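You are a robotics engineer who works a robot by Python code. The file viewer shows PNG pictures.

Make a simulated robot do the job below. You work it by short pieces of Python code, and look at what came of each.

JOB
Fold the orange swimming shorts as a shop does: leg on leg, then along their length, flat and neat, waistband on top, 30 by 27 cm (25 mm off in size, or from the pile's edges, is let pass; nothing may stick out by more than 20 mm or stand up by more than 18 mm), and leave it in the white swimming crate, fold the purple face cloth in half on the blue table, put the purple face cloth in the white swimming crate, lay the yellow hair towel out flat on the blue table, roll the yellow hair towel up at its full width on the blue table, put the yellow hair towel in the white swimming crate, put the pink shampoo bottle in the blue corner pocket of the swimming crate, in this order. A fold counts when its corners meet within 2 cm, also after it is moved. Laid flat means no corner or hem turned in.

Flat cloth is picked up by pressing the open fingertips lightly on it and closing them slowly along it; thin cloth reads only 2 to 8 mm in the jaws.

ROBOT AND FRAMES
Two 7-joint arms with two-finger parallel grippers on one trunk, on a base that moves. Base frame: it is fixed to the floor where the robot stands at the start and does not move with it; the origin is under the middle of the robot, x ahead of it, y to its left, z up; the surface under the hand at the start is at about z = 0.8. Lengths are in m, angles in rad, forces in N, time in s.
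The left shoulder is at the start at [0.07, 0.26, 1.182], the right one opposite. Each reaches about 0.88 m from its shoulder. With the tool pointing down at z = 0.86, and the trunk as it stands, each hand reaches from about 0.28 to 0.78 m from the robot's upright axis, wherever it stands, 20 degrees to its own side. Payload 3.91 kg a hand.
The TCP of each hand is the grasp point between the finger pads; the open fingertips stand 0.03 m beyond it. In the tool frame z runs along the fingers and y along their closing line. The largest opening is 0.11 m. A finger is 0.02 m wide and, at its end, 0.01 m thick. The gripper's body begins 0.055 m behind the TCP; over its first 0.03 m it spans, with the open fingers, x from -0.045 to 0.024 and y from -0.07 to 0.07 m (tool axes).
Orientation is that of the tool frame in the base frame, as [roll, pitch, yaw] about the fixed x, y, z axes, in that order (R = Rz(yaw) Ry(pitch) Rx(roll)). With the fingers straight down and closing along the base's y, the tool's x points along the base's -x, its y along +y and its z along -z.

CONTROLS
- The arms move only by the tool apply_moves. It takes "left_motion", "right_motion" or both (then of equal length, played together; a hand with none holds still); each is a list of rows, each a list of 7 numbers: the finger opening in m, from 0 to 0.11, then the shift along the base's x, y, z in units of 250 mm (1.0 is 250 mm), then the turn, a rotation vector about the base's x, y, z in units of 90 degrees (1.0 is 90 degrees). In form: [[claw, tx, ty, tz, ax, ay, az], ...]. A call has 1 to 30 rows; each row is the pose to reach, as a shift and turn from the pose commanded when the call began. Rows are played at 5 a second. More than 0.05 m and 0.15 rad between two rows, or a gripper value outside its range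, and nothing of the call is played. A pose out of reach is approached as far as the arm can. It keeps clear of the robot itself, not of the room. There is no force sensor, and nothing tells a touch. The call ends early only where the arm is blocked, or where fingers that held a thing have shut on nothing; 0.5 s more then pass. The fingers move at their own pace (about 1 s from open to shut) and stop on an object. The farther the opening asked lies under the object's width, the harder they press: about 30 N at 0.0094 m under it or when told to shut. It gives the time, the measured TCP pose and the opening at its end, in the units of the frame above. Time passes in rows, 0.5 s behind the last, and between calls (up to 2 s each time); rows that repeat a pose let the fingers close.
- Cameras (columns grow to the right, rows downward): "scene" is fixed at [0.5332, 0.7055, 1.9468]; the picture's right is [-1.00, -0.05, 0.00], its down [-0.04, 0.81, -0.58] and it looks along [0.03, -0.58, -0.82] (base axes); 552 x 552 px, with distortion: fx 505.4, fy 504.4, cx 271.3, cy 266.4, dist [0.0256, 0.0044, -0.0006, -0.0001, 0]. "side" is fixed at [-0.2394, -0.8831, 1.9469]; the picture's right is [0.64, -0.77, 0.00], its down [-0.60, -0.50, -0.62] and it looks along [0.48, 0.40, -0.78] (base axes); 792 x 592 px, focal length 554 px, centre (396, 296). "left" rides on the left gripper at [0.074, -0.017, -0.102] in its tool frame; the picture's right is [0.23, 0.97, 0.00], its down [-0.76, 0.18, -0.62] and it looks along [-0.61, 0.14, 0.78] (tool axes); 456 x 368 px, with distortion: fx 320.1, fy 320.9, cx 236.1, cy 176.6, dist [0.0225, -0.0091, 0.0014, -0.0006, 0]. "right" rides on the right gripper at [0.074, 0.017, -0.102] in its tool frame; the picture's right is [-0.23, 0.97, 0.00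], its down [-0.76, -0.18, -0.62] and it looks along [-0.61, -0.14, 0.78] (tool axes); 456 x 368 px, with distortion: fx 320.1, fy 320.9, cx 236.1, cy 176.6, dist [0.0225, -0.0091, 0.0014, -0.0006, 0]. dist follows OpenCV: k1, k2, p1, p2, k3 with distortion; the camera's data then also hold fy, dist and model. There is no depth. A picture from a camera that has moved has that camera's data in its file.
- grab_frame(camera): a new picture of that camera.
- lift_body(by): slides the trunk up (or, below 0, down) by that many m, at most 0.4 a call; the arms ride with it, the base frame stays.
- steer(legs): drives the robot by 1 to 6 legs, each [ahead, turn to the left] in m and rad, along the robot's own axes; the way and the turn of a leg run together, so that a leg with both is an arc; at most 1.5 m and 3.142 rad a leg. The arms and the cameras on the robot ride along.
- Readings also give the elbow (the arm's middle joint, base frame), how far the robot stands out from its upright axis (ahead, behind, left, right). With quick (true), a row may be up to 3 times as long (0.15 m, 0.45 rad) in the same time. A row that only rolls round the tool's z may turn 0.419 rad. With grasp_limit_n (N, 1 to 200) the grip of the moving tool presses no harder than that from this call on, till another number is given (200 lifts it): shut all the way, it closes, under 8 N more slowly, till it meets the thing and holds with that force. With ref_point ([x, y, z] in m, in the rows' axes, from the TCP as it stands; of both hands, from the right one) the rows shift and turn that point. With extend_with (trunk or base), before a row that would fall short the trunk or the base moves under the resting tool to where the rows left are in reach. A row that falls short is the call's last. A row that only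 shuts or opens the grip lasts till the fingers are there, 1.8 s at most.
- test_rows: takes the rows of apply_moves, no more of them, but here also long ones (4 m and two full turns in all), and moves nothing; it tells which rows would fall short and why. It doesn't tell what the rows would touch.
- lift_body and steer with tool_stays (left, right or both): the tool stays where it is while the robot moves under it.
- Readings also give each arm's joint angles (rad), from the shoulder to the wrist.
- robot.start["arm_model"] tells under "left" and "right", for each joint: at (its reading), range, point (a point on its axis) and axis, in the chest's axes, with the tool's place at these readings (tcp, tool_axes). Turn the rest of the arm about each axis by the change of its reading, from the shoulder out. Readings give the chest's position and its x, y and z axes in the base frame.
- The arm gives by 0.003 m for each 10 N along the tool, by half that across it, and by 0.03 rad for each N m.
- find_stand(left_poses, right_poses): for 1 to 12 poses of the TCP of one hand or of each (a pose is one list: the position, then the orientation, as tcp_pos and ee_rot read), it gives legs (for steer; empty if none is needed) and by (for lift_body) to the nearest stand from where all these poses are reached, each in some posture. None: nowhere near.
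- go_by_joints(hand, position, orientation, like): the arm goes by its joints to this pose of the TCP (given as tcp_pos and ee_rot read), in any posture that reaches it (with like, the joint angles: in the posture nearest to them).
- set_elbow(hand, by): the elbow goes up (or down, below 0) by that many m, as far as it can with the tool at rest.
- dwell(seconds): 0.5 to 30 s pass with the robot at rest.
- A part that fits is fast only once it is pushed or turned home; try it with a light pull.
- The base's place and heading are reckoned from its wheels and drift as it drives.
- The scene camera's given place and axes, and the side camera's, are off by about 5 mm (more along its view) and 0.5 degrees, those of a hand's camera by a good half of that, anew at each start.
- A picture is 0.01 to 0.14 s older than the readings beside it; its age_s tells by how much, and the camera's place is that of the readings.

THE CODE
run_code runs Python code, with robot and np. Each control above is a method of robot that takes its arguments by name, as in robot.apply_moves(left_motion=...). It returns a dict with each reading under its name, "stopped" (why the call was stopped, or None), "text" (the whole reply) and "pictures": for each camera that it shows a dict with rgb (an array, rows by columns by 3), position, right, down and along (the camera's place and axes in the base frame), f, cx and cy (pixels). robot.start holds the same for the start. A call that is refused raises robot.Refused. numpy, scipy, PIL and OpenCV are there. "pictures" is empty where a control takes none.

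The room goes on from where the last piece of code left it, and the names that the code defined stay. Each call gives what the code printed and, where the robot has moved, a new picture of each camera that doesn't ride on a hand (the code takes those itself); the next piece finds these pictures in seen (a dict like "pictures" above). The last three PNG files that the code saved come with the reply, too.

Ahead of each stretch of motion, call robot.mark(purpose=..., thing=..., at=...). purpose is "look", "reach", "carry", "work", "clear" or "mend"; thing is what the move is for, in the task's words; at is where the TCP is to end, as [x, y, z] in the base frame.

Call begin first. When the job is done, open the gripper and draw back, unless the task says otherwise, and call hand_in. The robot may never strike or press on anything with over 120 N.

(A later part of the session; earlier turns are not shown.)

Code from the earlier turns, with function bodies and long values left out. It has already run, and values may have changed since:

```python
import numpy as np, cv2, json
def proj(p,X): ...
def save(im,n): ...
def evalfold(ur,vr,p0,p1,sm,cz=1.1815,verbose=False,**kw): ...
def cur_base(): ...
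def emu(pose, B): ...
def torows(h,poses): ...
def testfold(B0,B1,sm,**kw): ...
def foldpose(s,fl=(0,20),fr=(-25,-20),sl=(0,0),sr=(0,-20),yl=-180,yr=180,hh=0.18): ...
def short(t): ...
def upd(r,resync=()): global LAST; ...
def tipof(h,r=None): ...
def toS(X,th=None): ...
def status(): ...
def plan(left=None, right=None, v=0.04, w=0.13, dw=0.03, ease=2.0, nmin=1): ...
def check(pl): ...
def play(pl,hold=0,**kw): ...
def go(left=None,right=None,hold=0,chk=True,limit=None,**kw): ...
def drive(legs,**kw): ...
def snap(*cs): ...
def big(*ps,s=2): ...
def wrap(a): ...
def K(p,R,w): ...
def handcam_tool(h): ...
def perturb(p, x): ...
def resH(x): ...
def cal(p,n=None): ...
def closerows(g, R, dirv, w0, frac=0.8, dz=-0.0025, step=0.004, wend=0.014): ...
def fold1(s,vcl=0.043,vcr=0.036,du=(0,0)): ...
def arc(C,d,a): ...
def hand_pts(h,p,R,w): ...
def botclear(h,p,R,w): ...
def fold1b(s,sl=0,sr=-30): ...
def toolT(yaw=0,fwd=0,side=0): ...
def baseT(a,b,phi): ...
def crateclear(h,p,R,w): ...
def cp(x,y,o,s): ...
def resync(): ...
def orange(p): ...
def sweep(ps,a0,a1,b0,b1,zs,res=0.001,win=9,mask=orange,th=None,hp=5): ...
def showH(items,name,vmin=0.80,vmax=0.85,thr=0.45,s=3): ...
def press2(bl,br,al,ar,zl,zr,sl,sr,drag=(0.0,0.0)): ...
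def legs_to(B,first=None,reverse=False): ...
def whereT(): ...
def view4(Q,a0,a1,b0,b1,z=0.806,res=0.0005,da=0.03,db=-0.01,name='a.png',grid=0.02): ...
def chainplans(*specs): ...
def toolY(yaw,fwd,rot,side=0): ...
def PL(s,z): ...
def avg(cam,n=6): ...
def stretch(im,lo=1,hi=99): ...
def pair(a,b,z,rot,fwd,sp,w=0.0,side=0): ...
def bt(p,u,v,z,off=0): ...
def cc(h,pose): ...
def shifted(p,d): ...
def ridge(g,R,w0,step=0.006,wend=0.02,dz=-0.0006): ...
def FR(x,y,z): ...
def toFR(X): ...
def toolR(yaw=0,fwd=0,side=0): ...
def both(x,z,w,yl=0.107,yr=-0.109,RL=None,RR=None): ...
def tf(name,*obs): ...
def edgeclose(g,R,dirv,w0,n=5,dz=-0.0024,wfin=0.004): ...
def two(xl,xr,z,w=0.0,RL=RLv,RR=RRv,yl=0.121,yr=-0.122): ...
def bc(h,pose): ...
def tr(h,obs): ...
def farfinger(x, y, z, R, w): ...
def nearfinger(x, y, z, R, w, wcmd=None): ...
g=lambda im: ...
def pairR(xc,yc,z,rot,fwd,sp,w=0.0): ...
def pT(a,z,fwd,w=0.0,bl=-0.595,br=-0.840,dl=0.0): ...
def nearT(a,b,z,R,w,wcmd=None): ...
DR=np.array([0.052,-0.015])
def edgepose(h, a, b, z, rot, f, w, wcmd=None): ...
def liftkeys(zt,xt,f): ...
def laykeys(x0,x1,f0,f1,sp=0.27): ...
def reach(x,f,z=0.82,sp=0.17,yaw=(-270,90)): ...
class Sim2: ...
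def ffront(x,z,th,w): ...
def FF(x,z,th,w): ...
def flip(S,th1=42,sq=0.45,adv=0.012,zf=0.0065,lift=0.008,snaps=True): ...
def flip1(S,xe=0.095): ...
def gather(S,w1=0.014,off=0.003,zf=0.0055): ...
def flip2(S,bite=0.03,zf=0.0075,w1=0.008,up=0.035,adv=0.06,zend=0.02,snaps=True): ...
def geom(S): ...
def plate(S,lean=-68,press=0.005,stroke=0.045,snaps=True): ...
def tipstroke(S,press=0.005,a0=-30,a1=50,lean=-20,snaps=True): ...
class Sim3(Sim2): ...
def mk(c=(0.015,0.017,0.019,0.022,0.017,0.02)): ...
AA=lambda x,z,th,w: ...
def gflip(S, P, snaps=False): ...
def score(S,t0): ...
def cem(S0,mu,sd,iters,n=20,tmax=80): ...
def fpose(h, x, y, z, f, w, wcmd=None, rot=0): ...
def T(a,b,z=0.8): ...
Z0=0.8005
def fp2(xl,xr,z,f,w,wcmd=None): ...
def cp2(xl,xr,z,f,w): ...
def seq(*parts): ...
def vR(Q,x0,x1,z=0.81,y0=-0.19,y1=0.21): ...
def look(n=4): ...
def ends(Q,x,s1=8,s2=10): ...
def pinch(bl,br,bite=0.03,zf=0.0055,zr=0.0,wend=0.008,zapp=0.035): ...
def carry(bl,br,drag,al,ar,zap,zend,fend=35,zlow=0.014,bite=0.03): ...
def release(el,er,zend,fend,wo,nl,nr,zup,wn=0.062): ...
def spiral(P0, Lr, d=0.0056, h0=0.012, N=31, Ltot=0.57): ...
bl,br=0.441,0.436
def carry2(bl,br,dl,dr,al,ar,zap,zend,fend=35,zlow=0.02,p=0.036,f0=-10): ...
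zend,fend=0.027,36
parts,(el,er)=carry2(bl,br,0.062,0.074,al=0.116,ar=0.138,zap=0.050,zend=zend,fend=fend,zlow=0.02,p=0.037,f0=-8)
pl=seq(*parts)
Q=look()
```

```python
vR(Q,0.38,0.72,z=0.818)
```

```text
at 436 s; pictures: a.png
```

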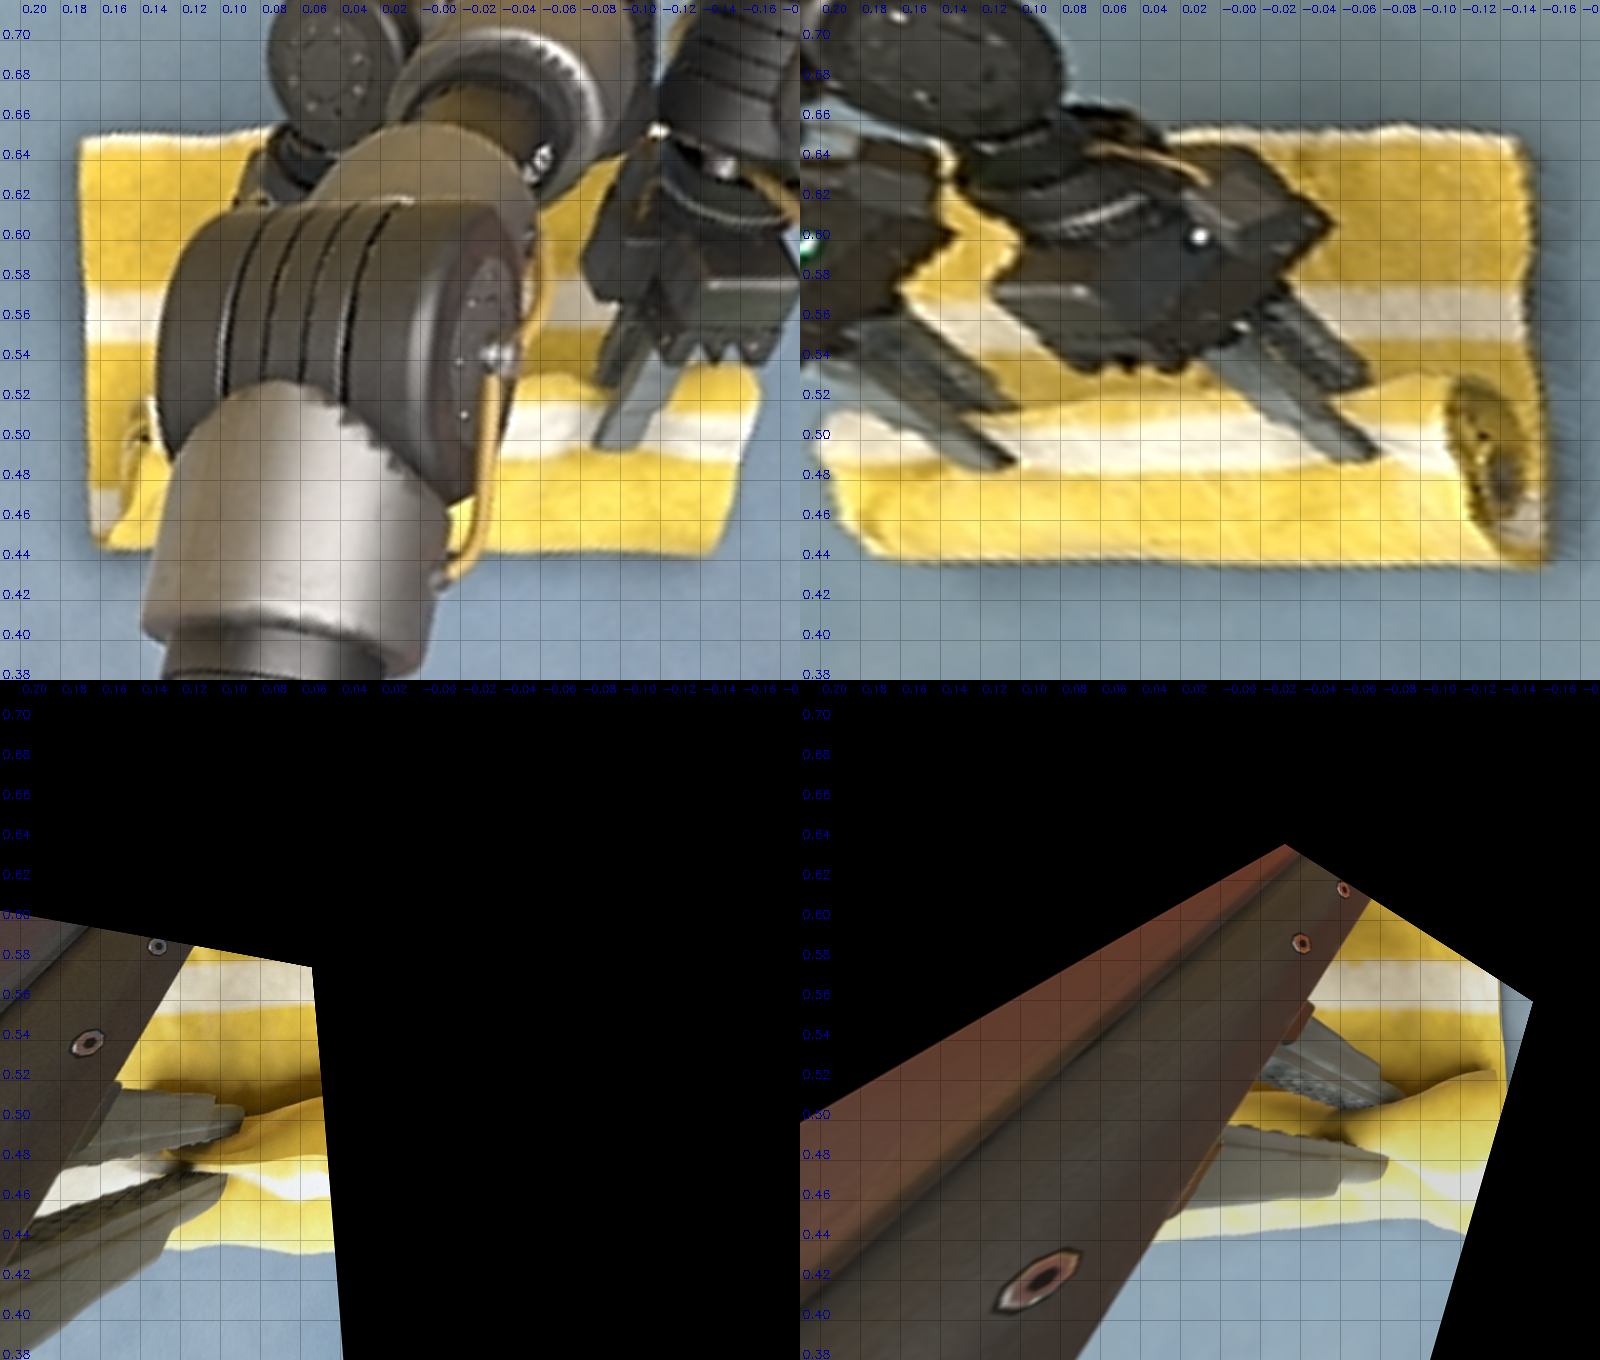

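```python
def release2(el,er,zend,fend,wo,nl,nr,zup,wn=0.07):
    return [([cp2(el+0.017,er+0.017,zend+0.002,fend,wo),cp2(el+0.036,er+0.036,zend+0.028,fend*0.8,wo+0.008),cp2((el+0.03+nl)/2-0.004,(er+0.03+nr)/2-0.004,zup+0.006,8,(wo+wn)/2+0.004),fp2(nl,nr,zup,-12,wn)],dict(v=0.018,w=0.13,dw=0.012,ease=1.0))]
pl=seq(*release2(el,er,zend,fend,wo=0.034,nl=0.490,nr=0.494,zup=0.078,wn=0.072))
robot.mark(purpose='work',thing='yellow hair towel',at=[float(v) for v in pl['left'][-1][0]])
if check(pl): play(pl)
Q=look(); vR(Q,0.38,0.72,z=0.82); ends(Q,0.48)
```

```text
13 rows: right hand would fall short: row 3, 4 (row 3: joint 3 at its end ; short by 0.008 m and 0.0 rad; another posture of the arm reaches the last pose)
at 436 s; pictures: scene, side, b.png, a.png, c.png
```

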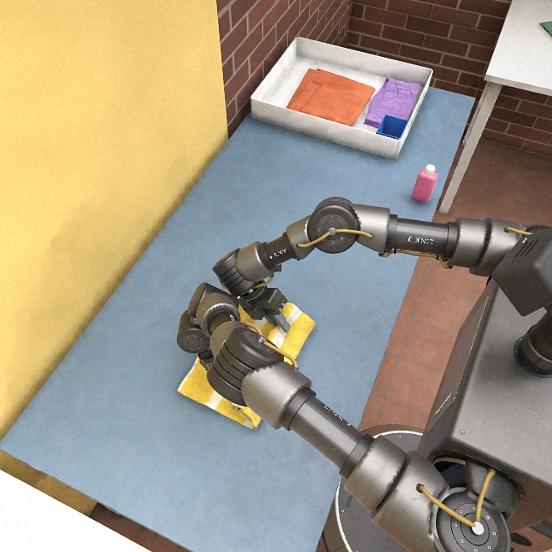

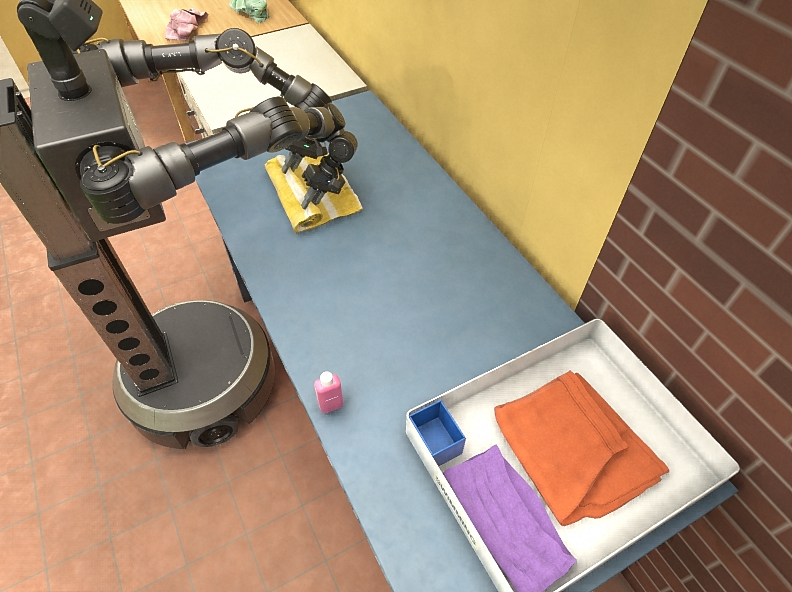

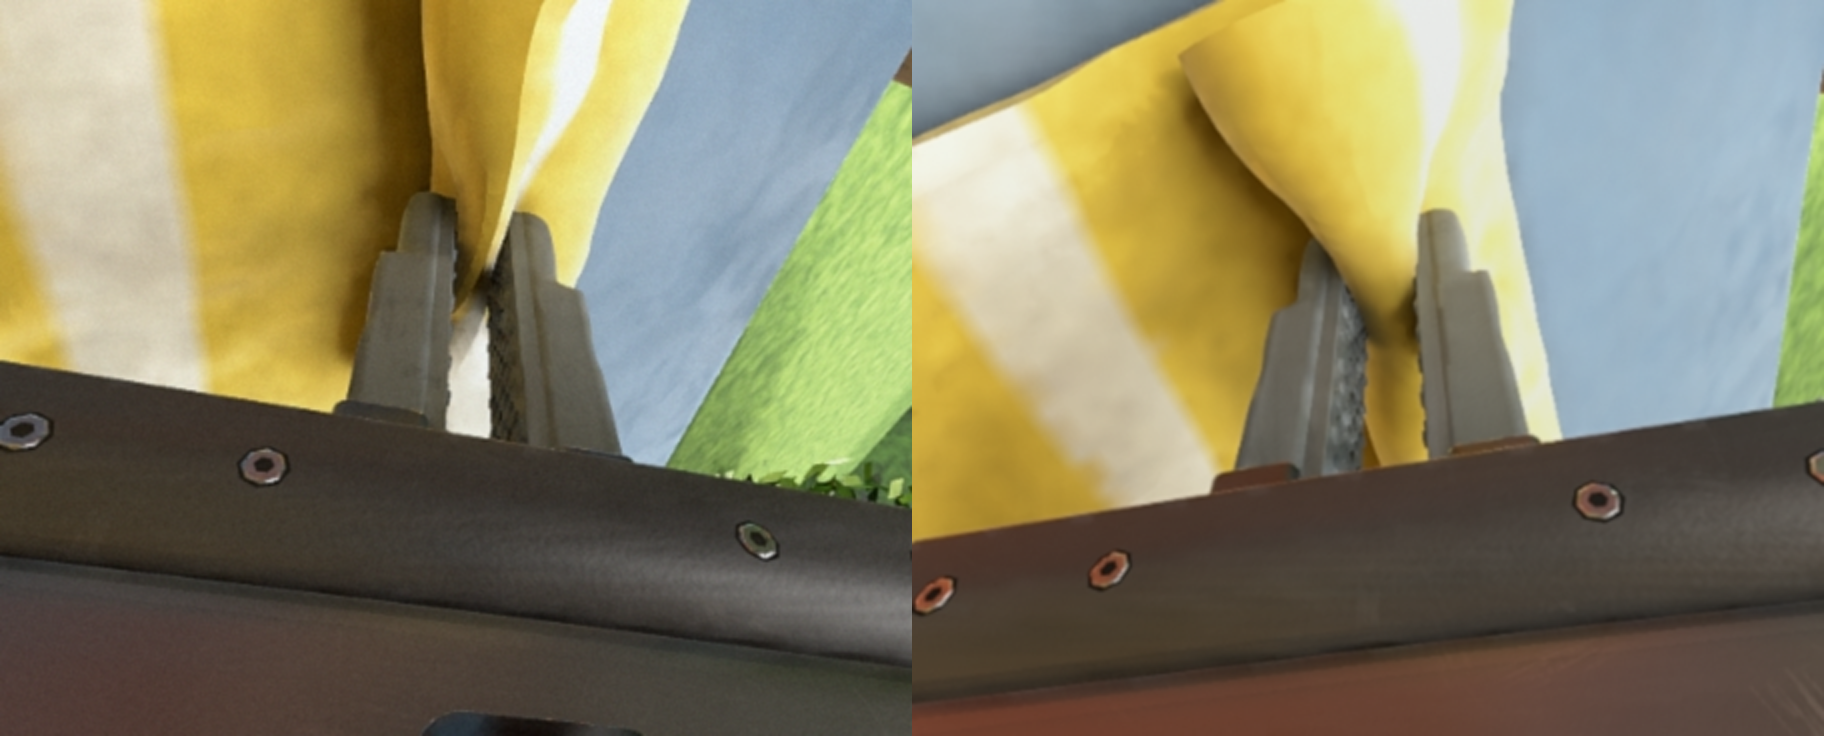

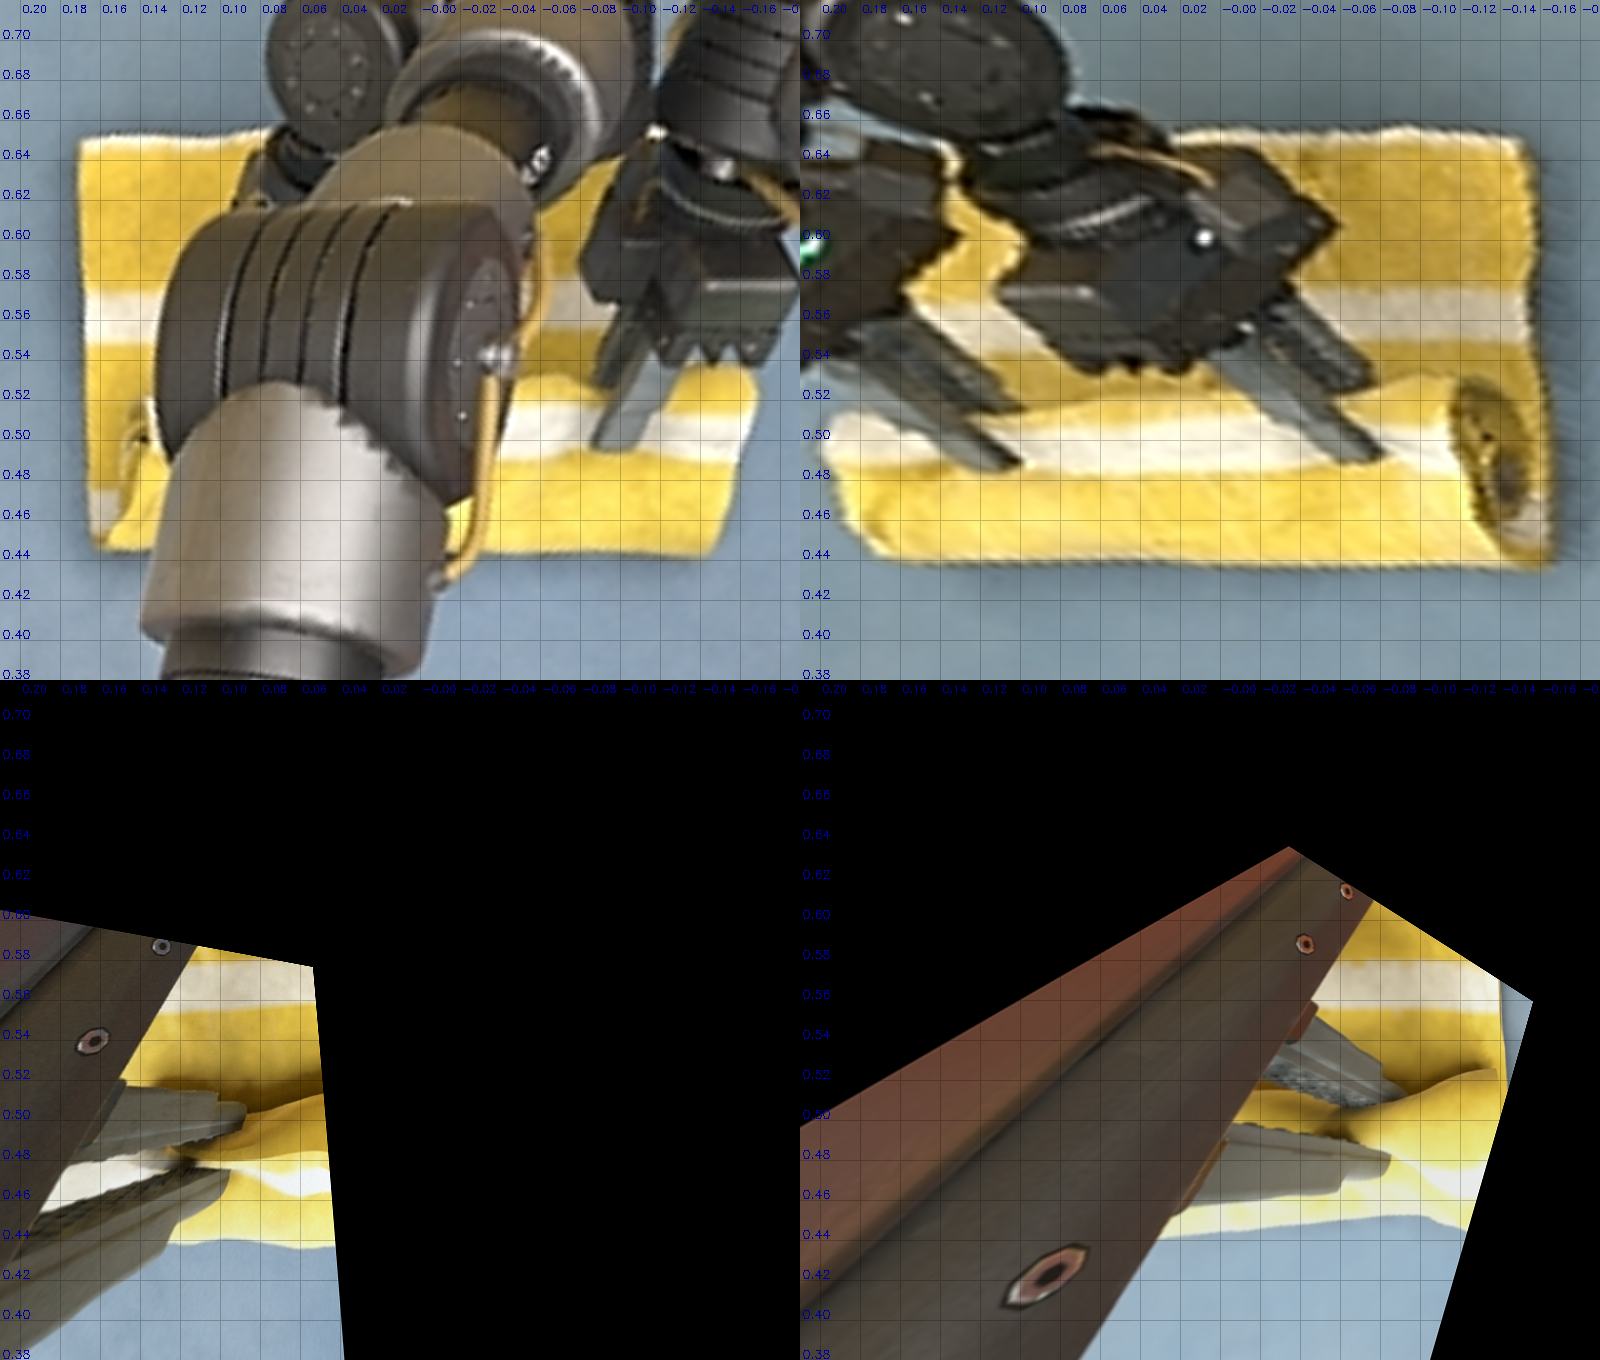

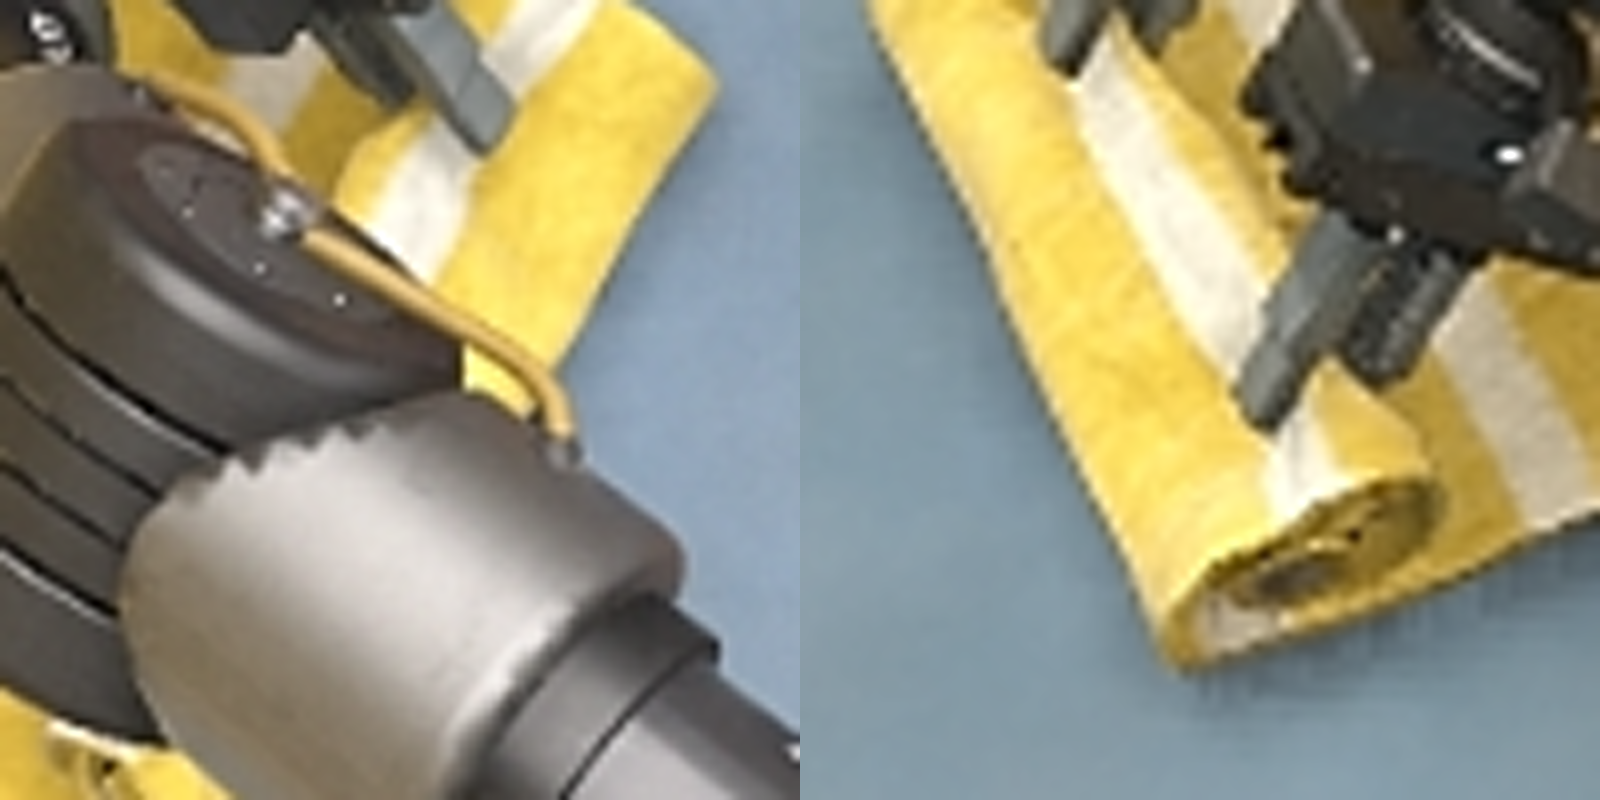

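```python
import cv2
from PIL import Image, ImageDraw
def endview(P,y,x0=0.42,x1=0.56,z0=-0.015,z1=0.075,res=0.00016,gain=1.0):
    xs=np.arange(x0,x1,res); zs=np.arange(z1,z0,-res)
    o=FR(0,y,Z0); ex=FR(1,y,Z0)-o
    pts=o[None,None]+xs[None,:,None]*ex+zs[:,None,None]*np.array([0,0,1.])
    uv=proj(shifted(P,tuple(DR)),pts.reshape(-1,3)).reshape(len(zs),len(xs),2).astype(np.float32)
    im=cv2.remap(np.asarray(P['rgb']).astype(np.float32),uv[...,0],uv[...,1],cv2.INTER_LANCZOS4)
    im=np.clip(255*(np.clip(im,0,255)/255)**gain,0,255).astype(np.uint8)
    I=Image.fromarray(im); d=ImageDraw.Draw(I)
    for x in np.arange(np.ceil(x0*50)/50,x1,0.02): u=(x-x0)/res; d.line([u,0,u,12],fill=(255,0,0)); d.text((u+2,12),'%.2f'%x,fill=(255,0,0))
    for z in np.arange(0,z1,0.01): v=(z1-z)/res; d.line([0,v,12,v],fill=(255,0,0)); d.text((14,v-5),'%.0f'%(z*1000),fill=(255,0,0))
    return np.asarray(I)
Ps=avg('side',12); Pc=avg('scene',12)
save(np.hstack([endview(Ps,-0.149,gain=0.8),endview(Pc,0.165,gain=1.5)]),'c.png')
```

```text
at 436 s; pictures: c.png
```

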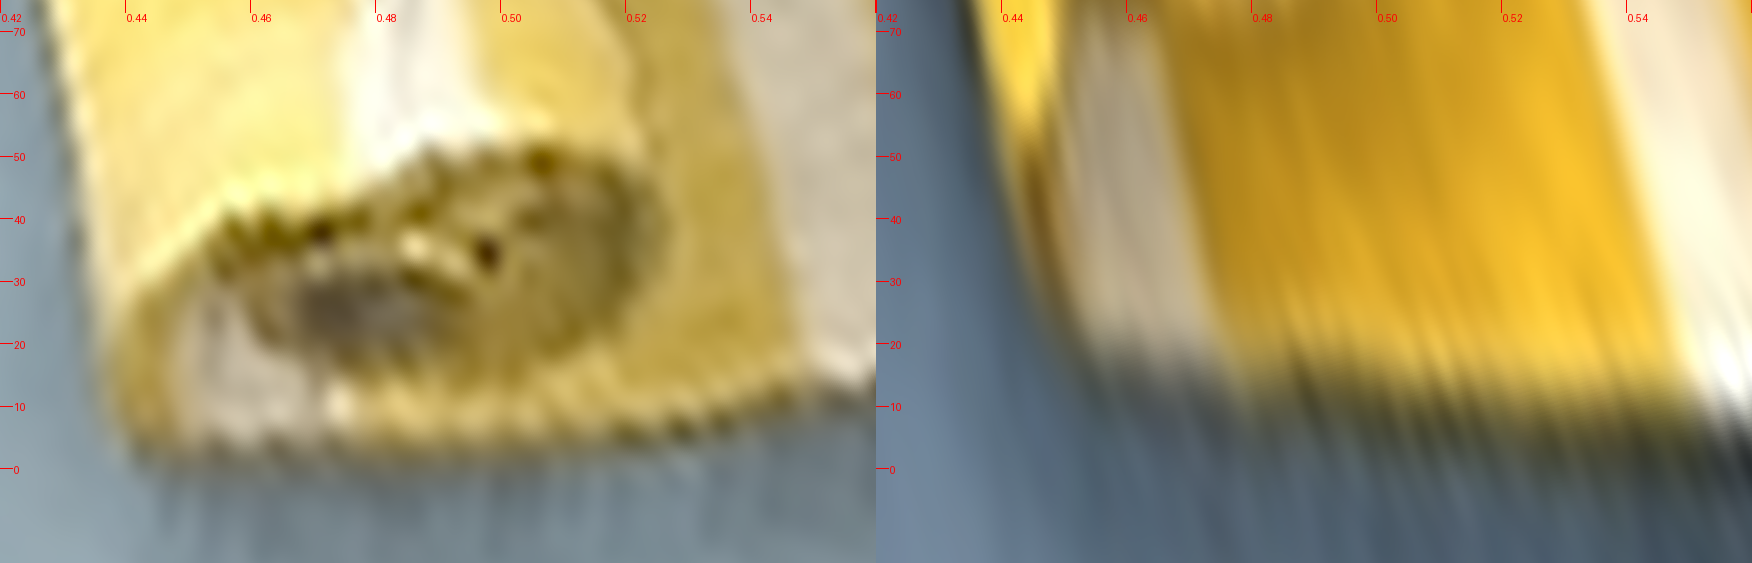

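```python
el,er,zend,fend=0.487,0.476,0.025,38
pl=seq(([cp2(0.492,0.490,0.031,36.5,0),cp2(el,er,zend,fend,0)],dict(v=0.012,w=0.1,ease=1.0)))
robot.mark(purpose='work',thing='yellow hair towel',at=[float(v) for v in pl['left'][-1][0]])
if check(pl): play(pl)
Q=look(); Ps=avg('side',10); vR(Q,0.38,0.72,z=0.82)
save(endview(Ps,-0.149,x0=0.40,gain=0.8),'c.png')
```

```text
4 rows: every row is in reach
t 436.8 stopped None base [0.1574, 0.3659, -0.446] chest z 1.183
  left tcp [0.6549, 0.2352, 0.8502] err mm [-0.8 -1.1  1.1] rot err [ 0.001  0.001 -0.001] w 0.01 q [1.639, -0.161, -2.492, 0.937, -1.211, 1.169, -2.189]
  right tcp [0.5676, 0.0782, 0.8491] err mm [-0.5 -0.4 -0. ] rot err [0.002 0.    0.001] w 0.0132 q [1.625, -0.147, -2.389, 0.962, -1.276, 1.091, 0.962]
at 437 s; pictures: scene, side, b.png, a.png, c.png
```

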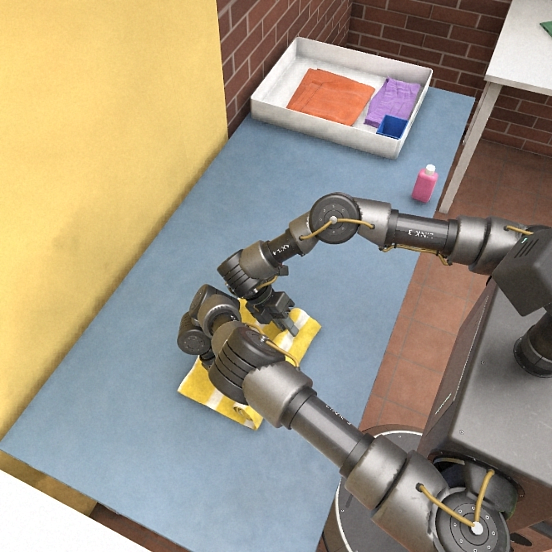

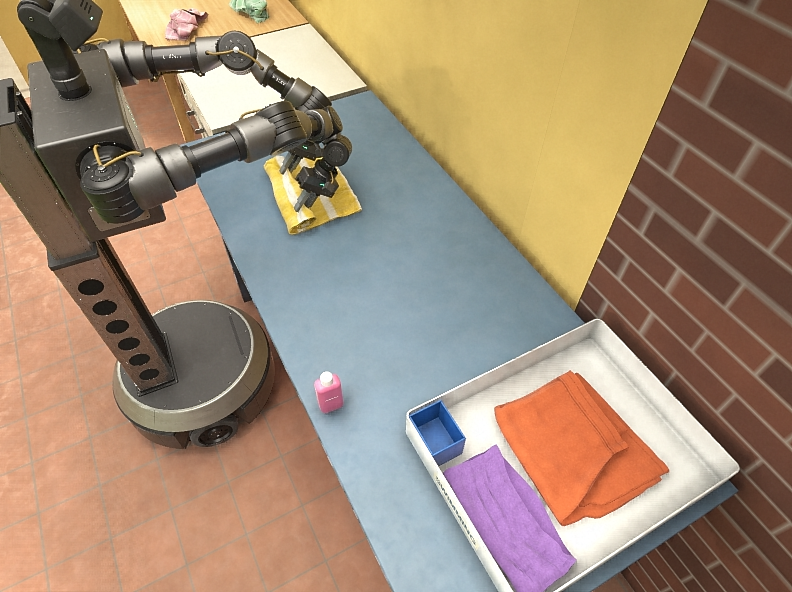

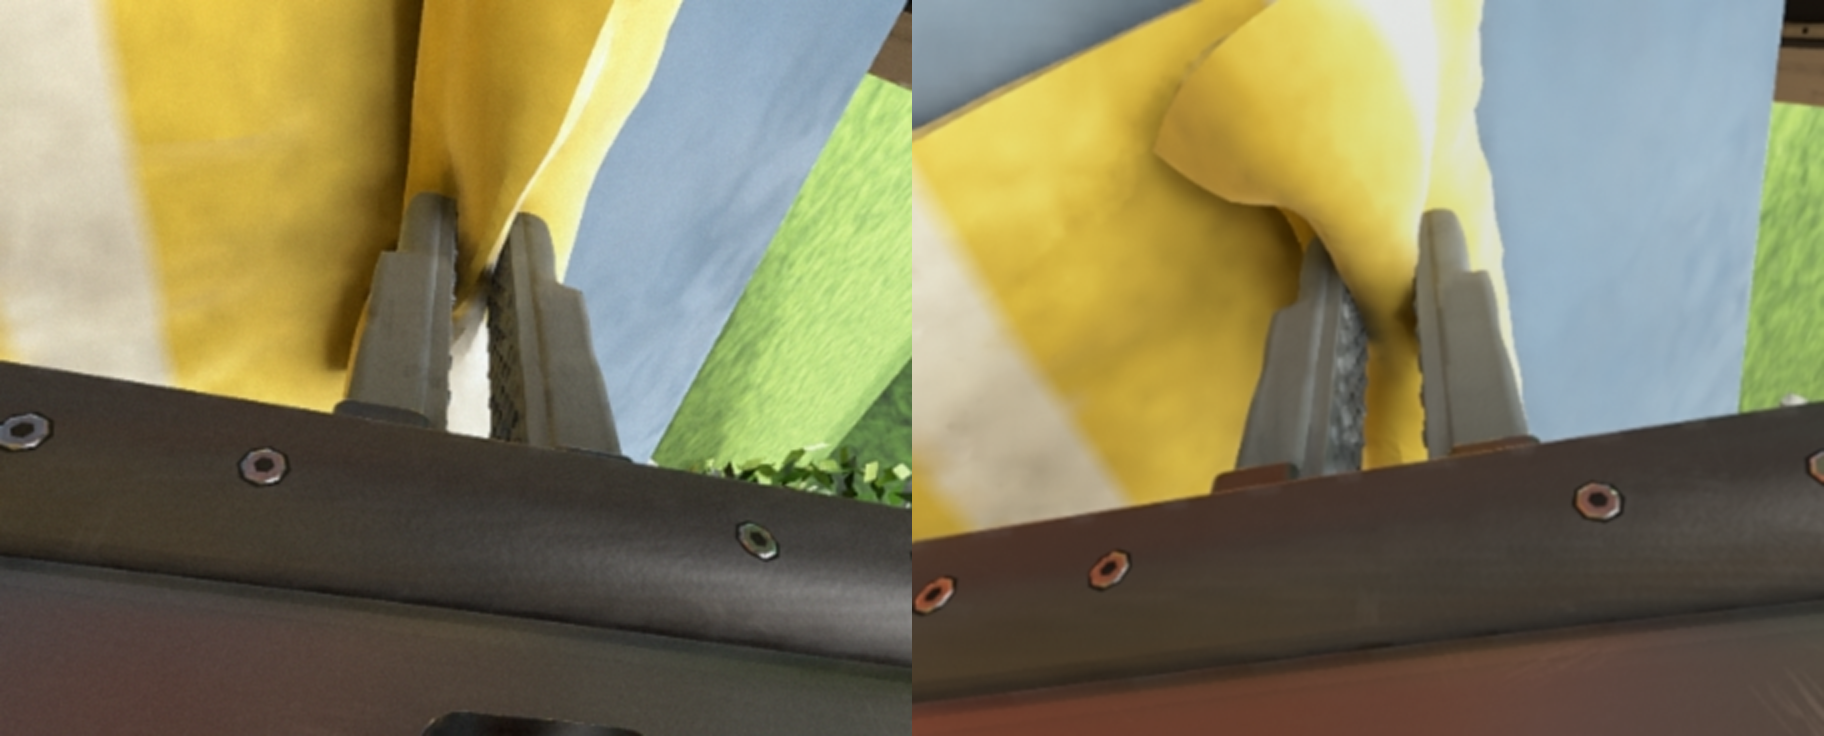

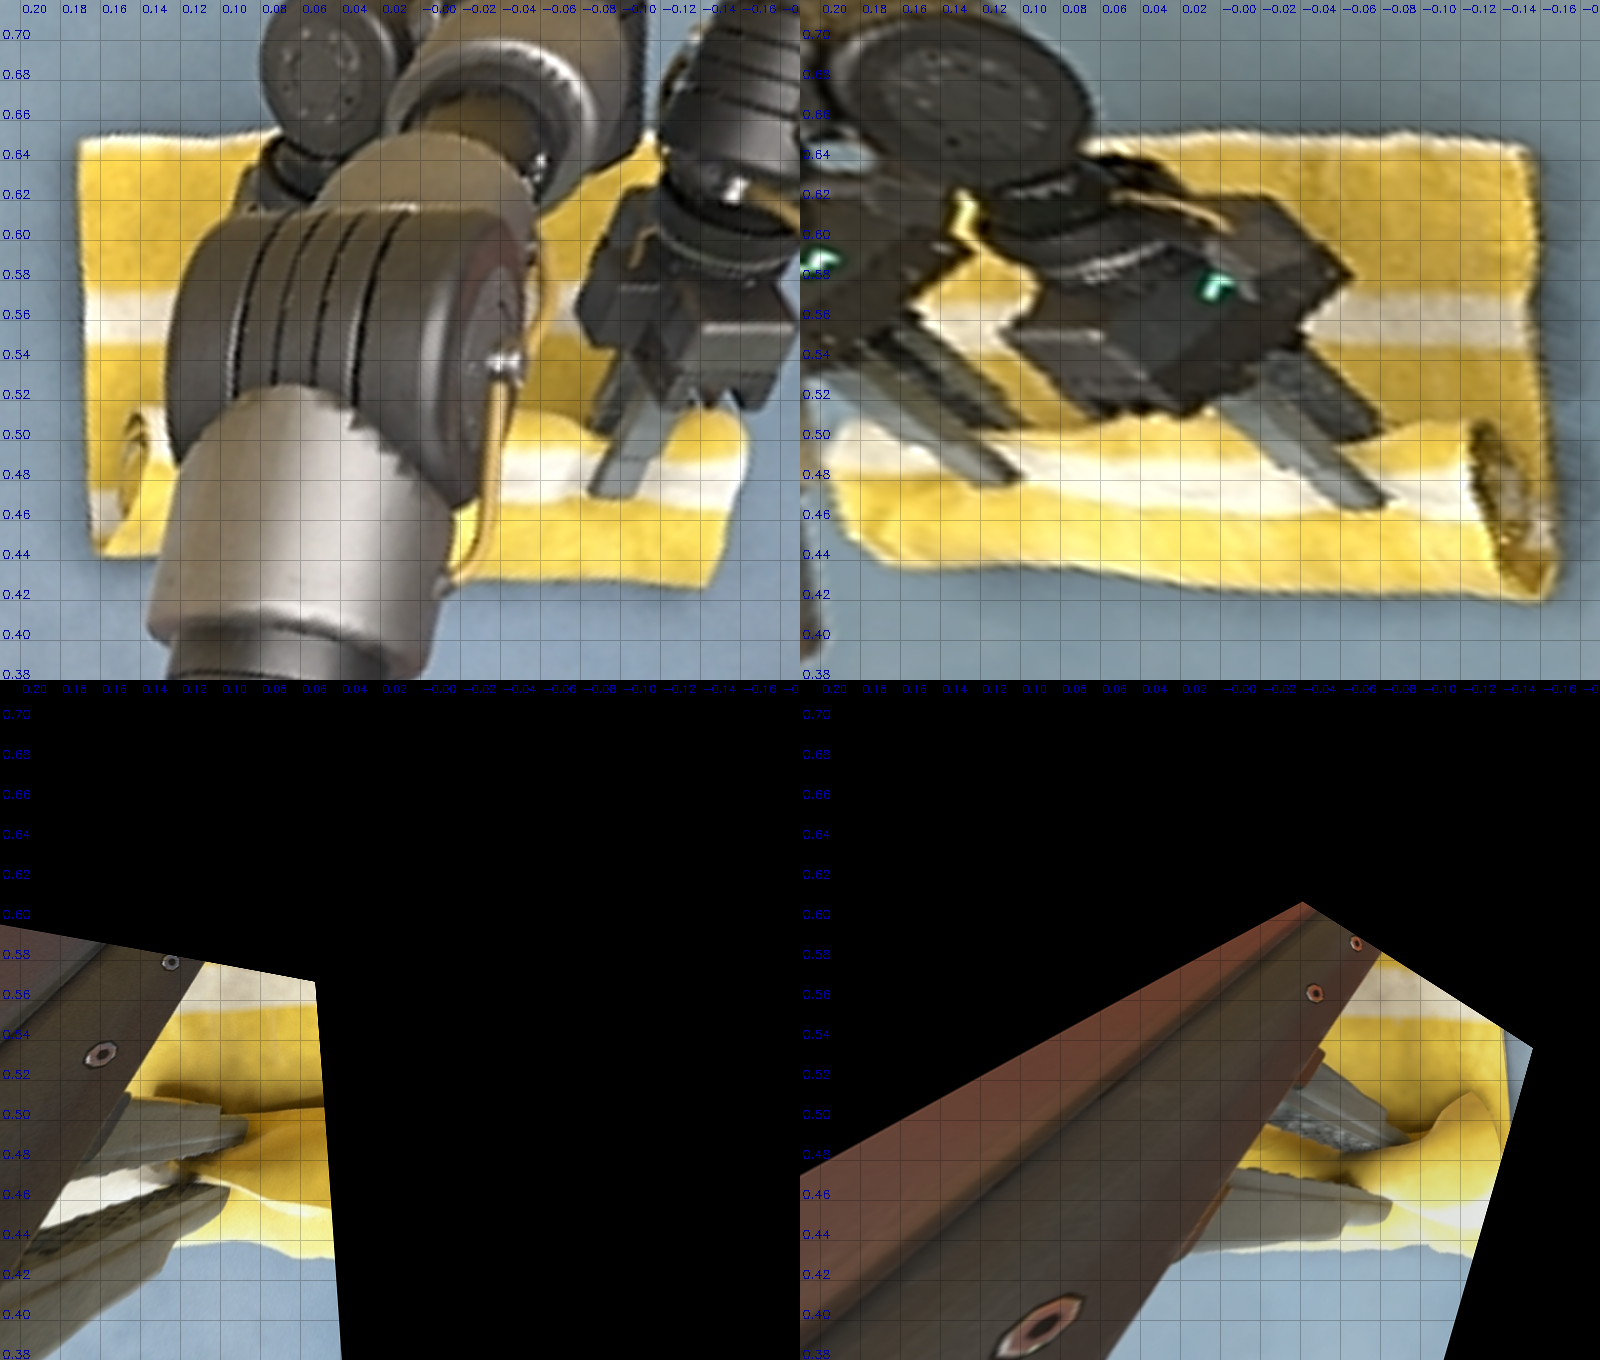

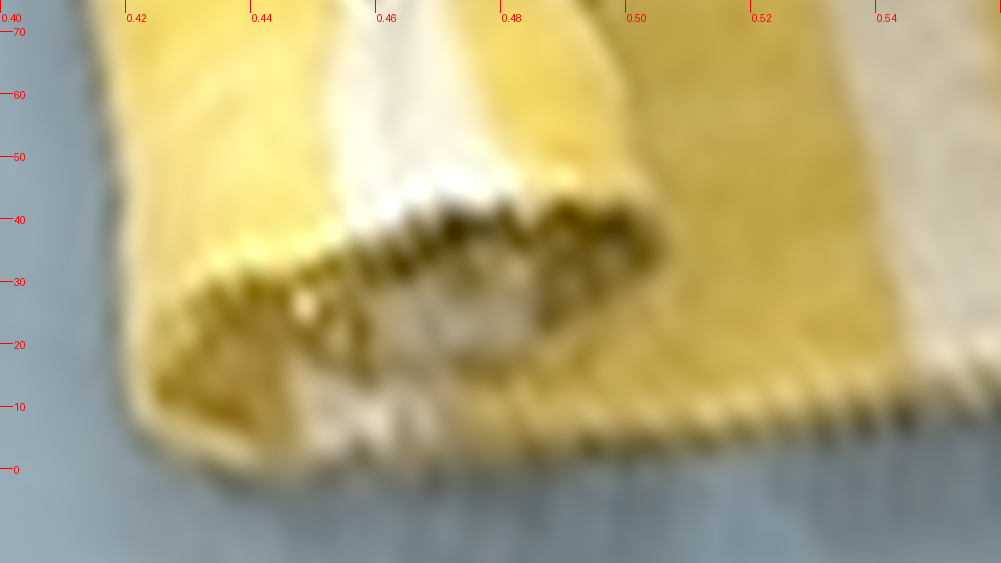

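```python
pl=seq(([cp2(0.484,0.473,0.046,33,0),cp2(0.462,0.450,0.052,27,0)],dict(v=0.014,w=0.1,ease=1.0)))
robot.mark(purpose='work',thing='yellow hair towel',at=[float(v) for v in pl['left'][-1][0]])
if check(pl): play(pl)
Q=look(); Ps=avg('side',10); vR(Q,0.38,0.72,z=0.82)
save(endview(Ps,-0.149,x0=0.39,x1=0.55,z1=0.09,gain=0.8),'c.png')
```

```text
5 rows: every row is in reach
t 438.5 stopped None base [0.1574, 0.3659, -0.446] chest z 1.1828
  left tcp [0.6278, 0.2487, 0.8798] err mm [-1.  -0.5  0.6] rot err [ 0.004 -0.001 -0.002] w 0.01 q [1.731, 0.091, -2.121, 1.431, -1.192, 0.688, -1.848]
  right tcp [0.5395, 0.0914, 0.8794] err mm [-0.8 -0.5  0.2] rot err [ 0.002 -0.001  0.001] w 0.0132 q [1.717, 0.089, -2.075, 1.47, -1.196, 0.653, 1.346]
at 439 s; pictures: scene, side, b.png, a.png, c.png
```

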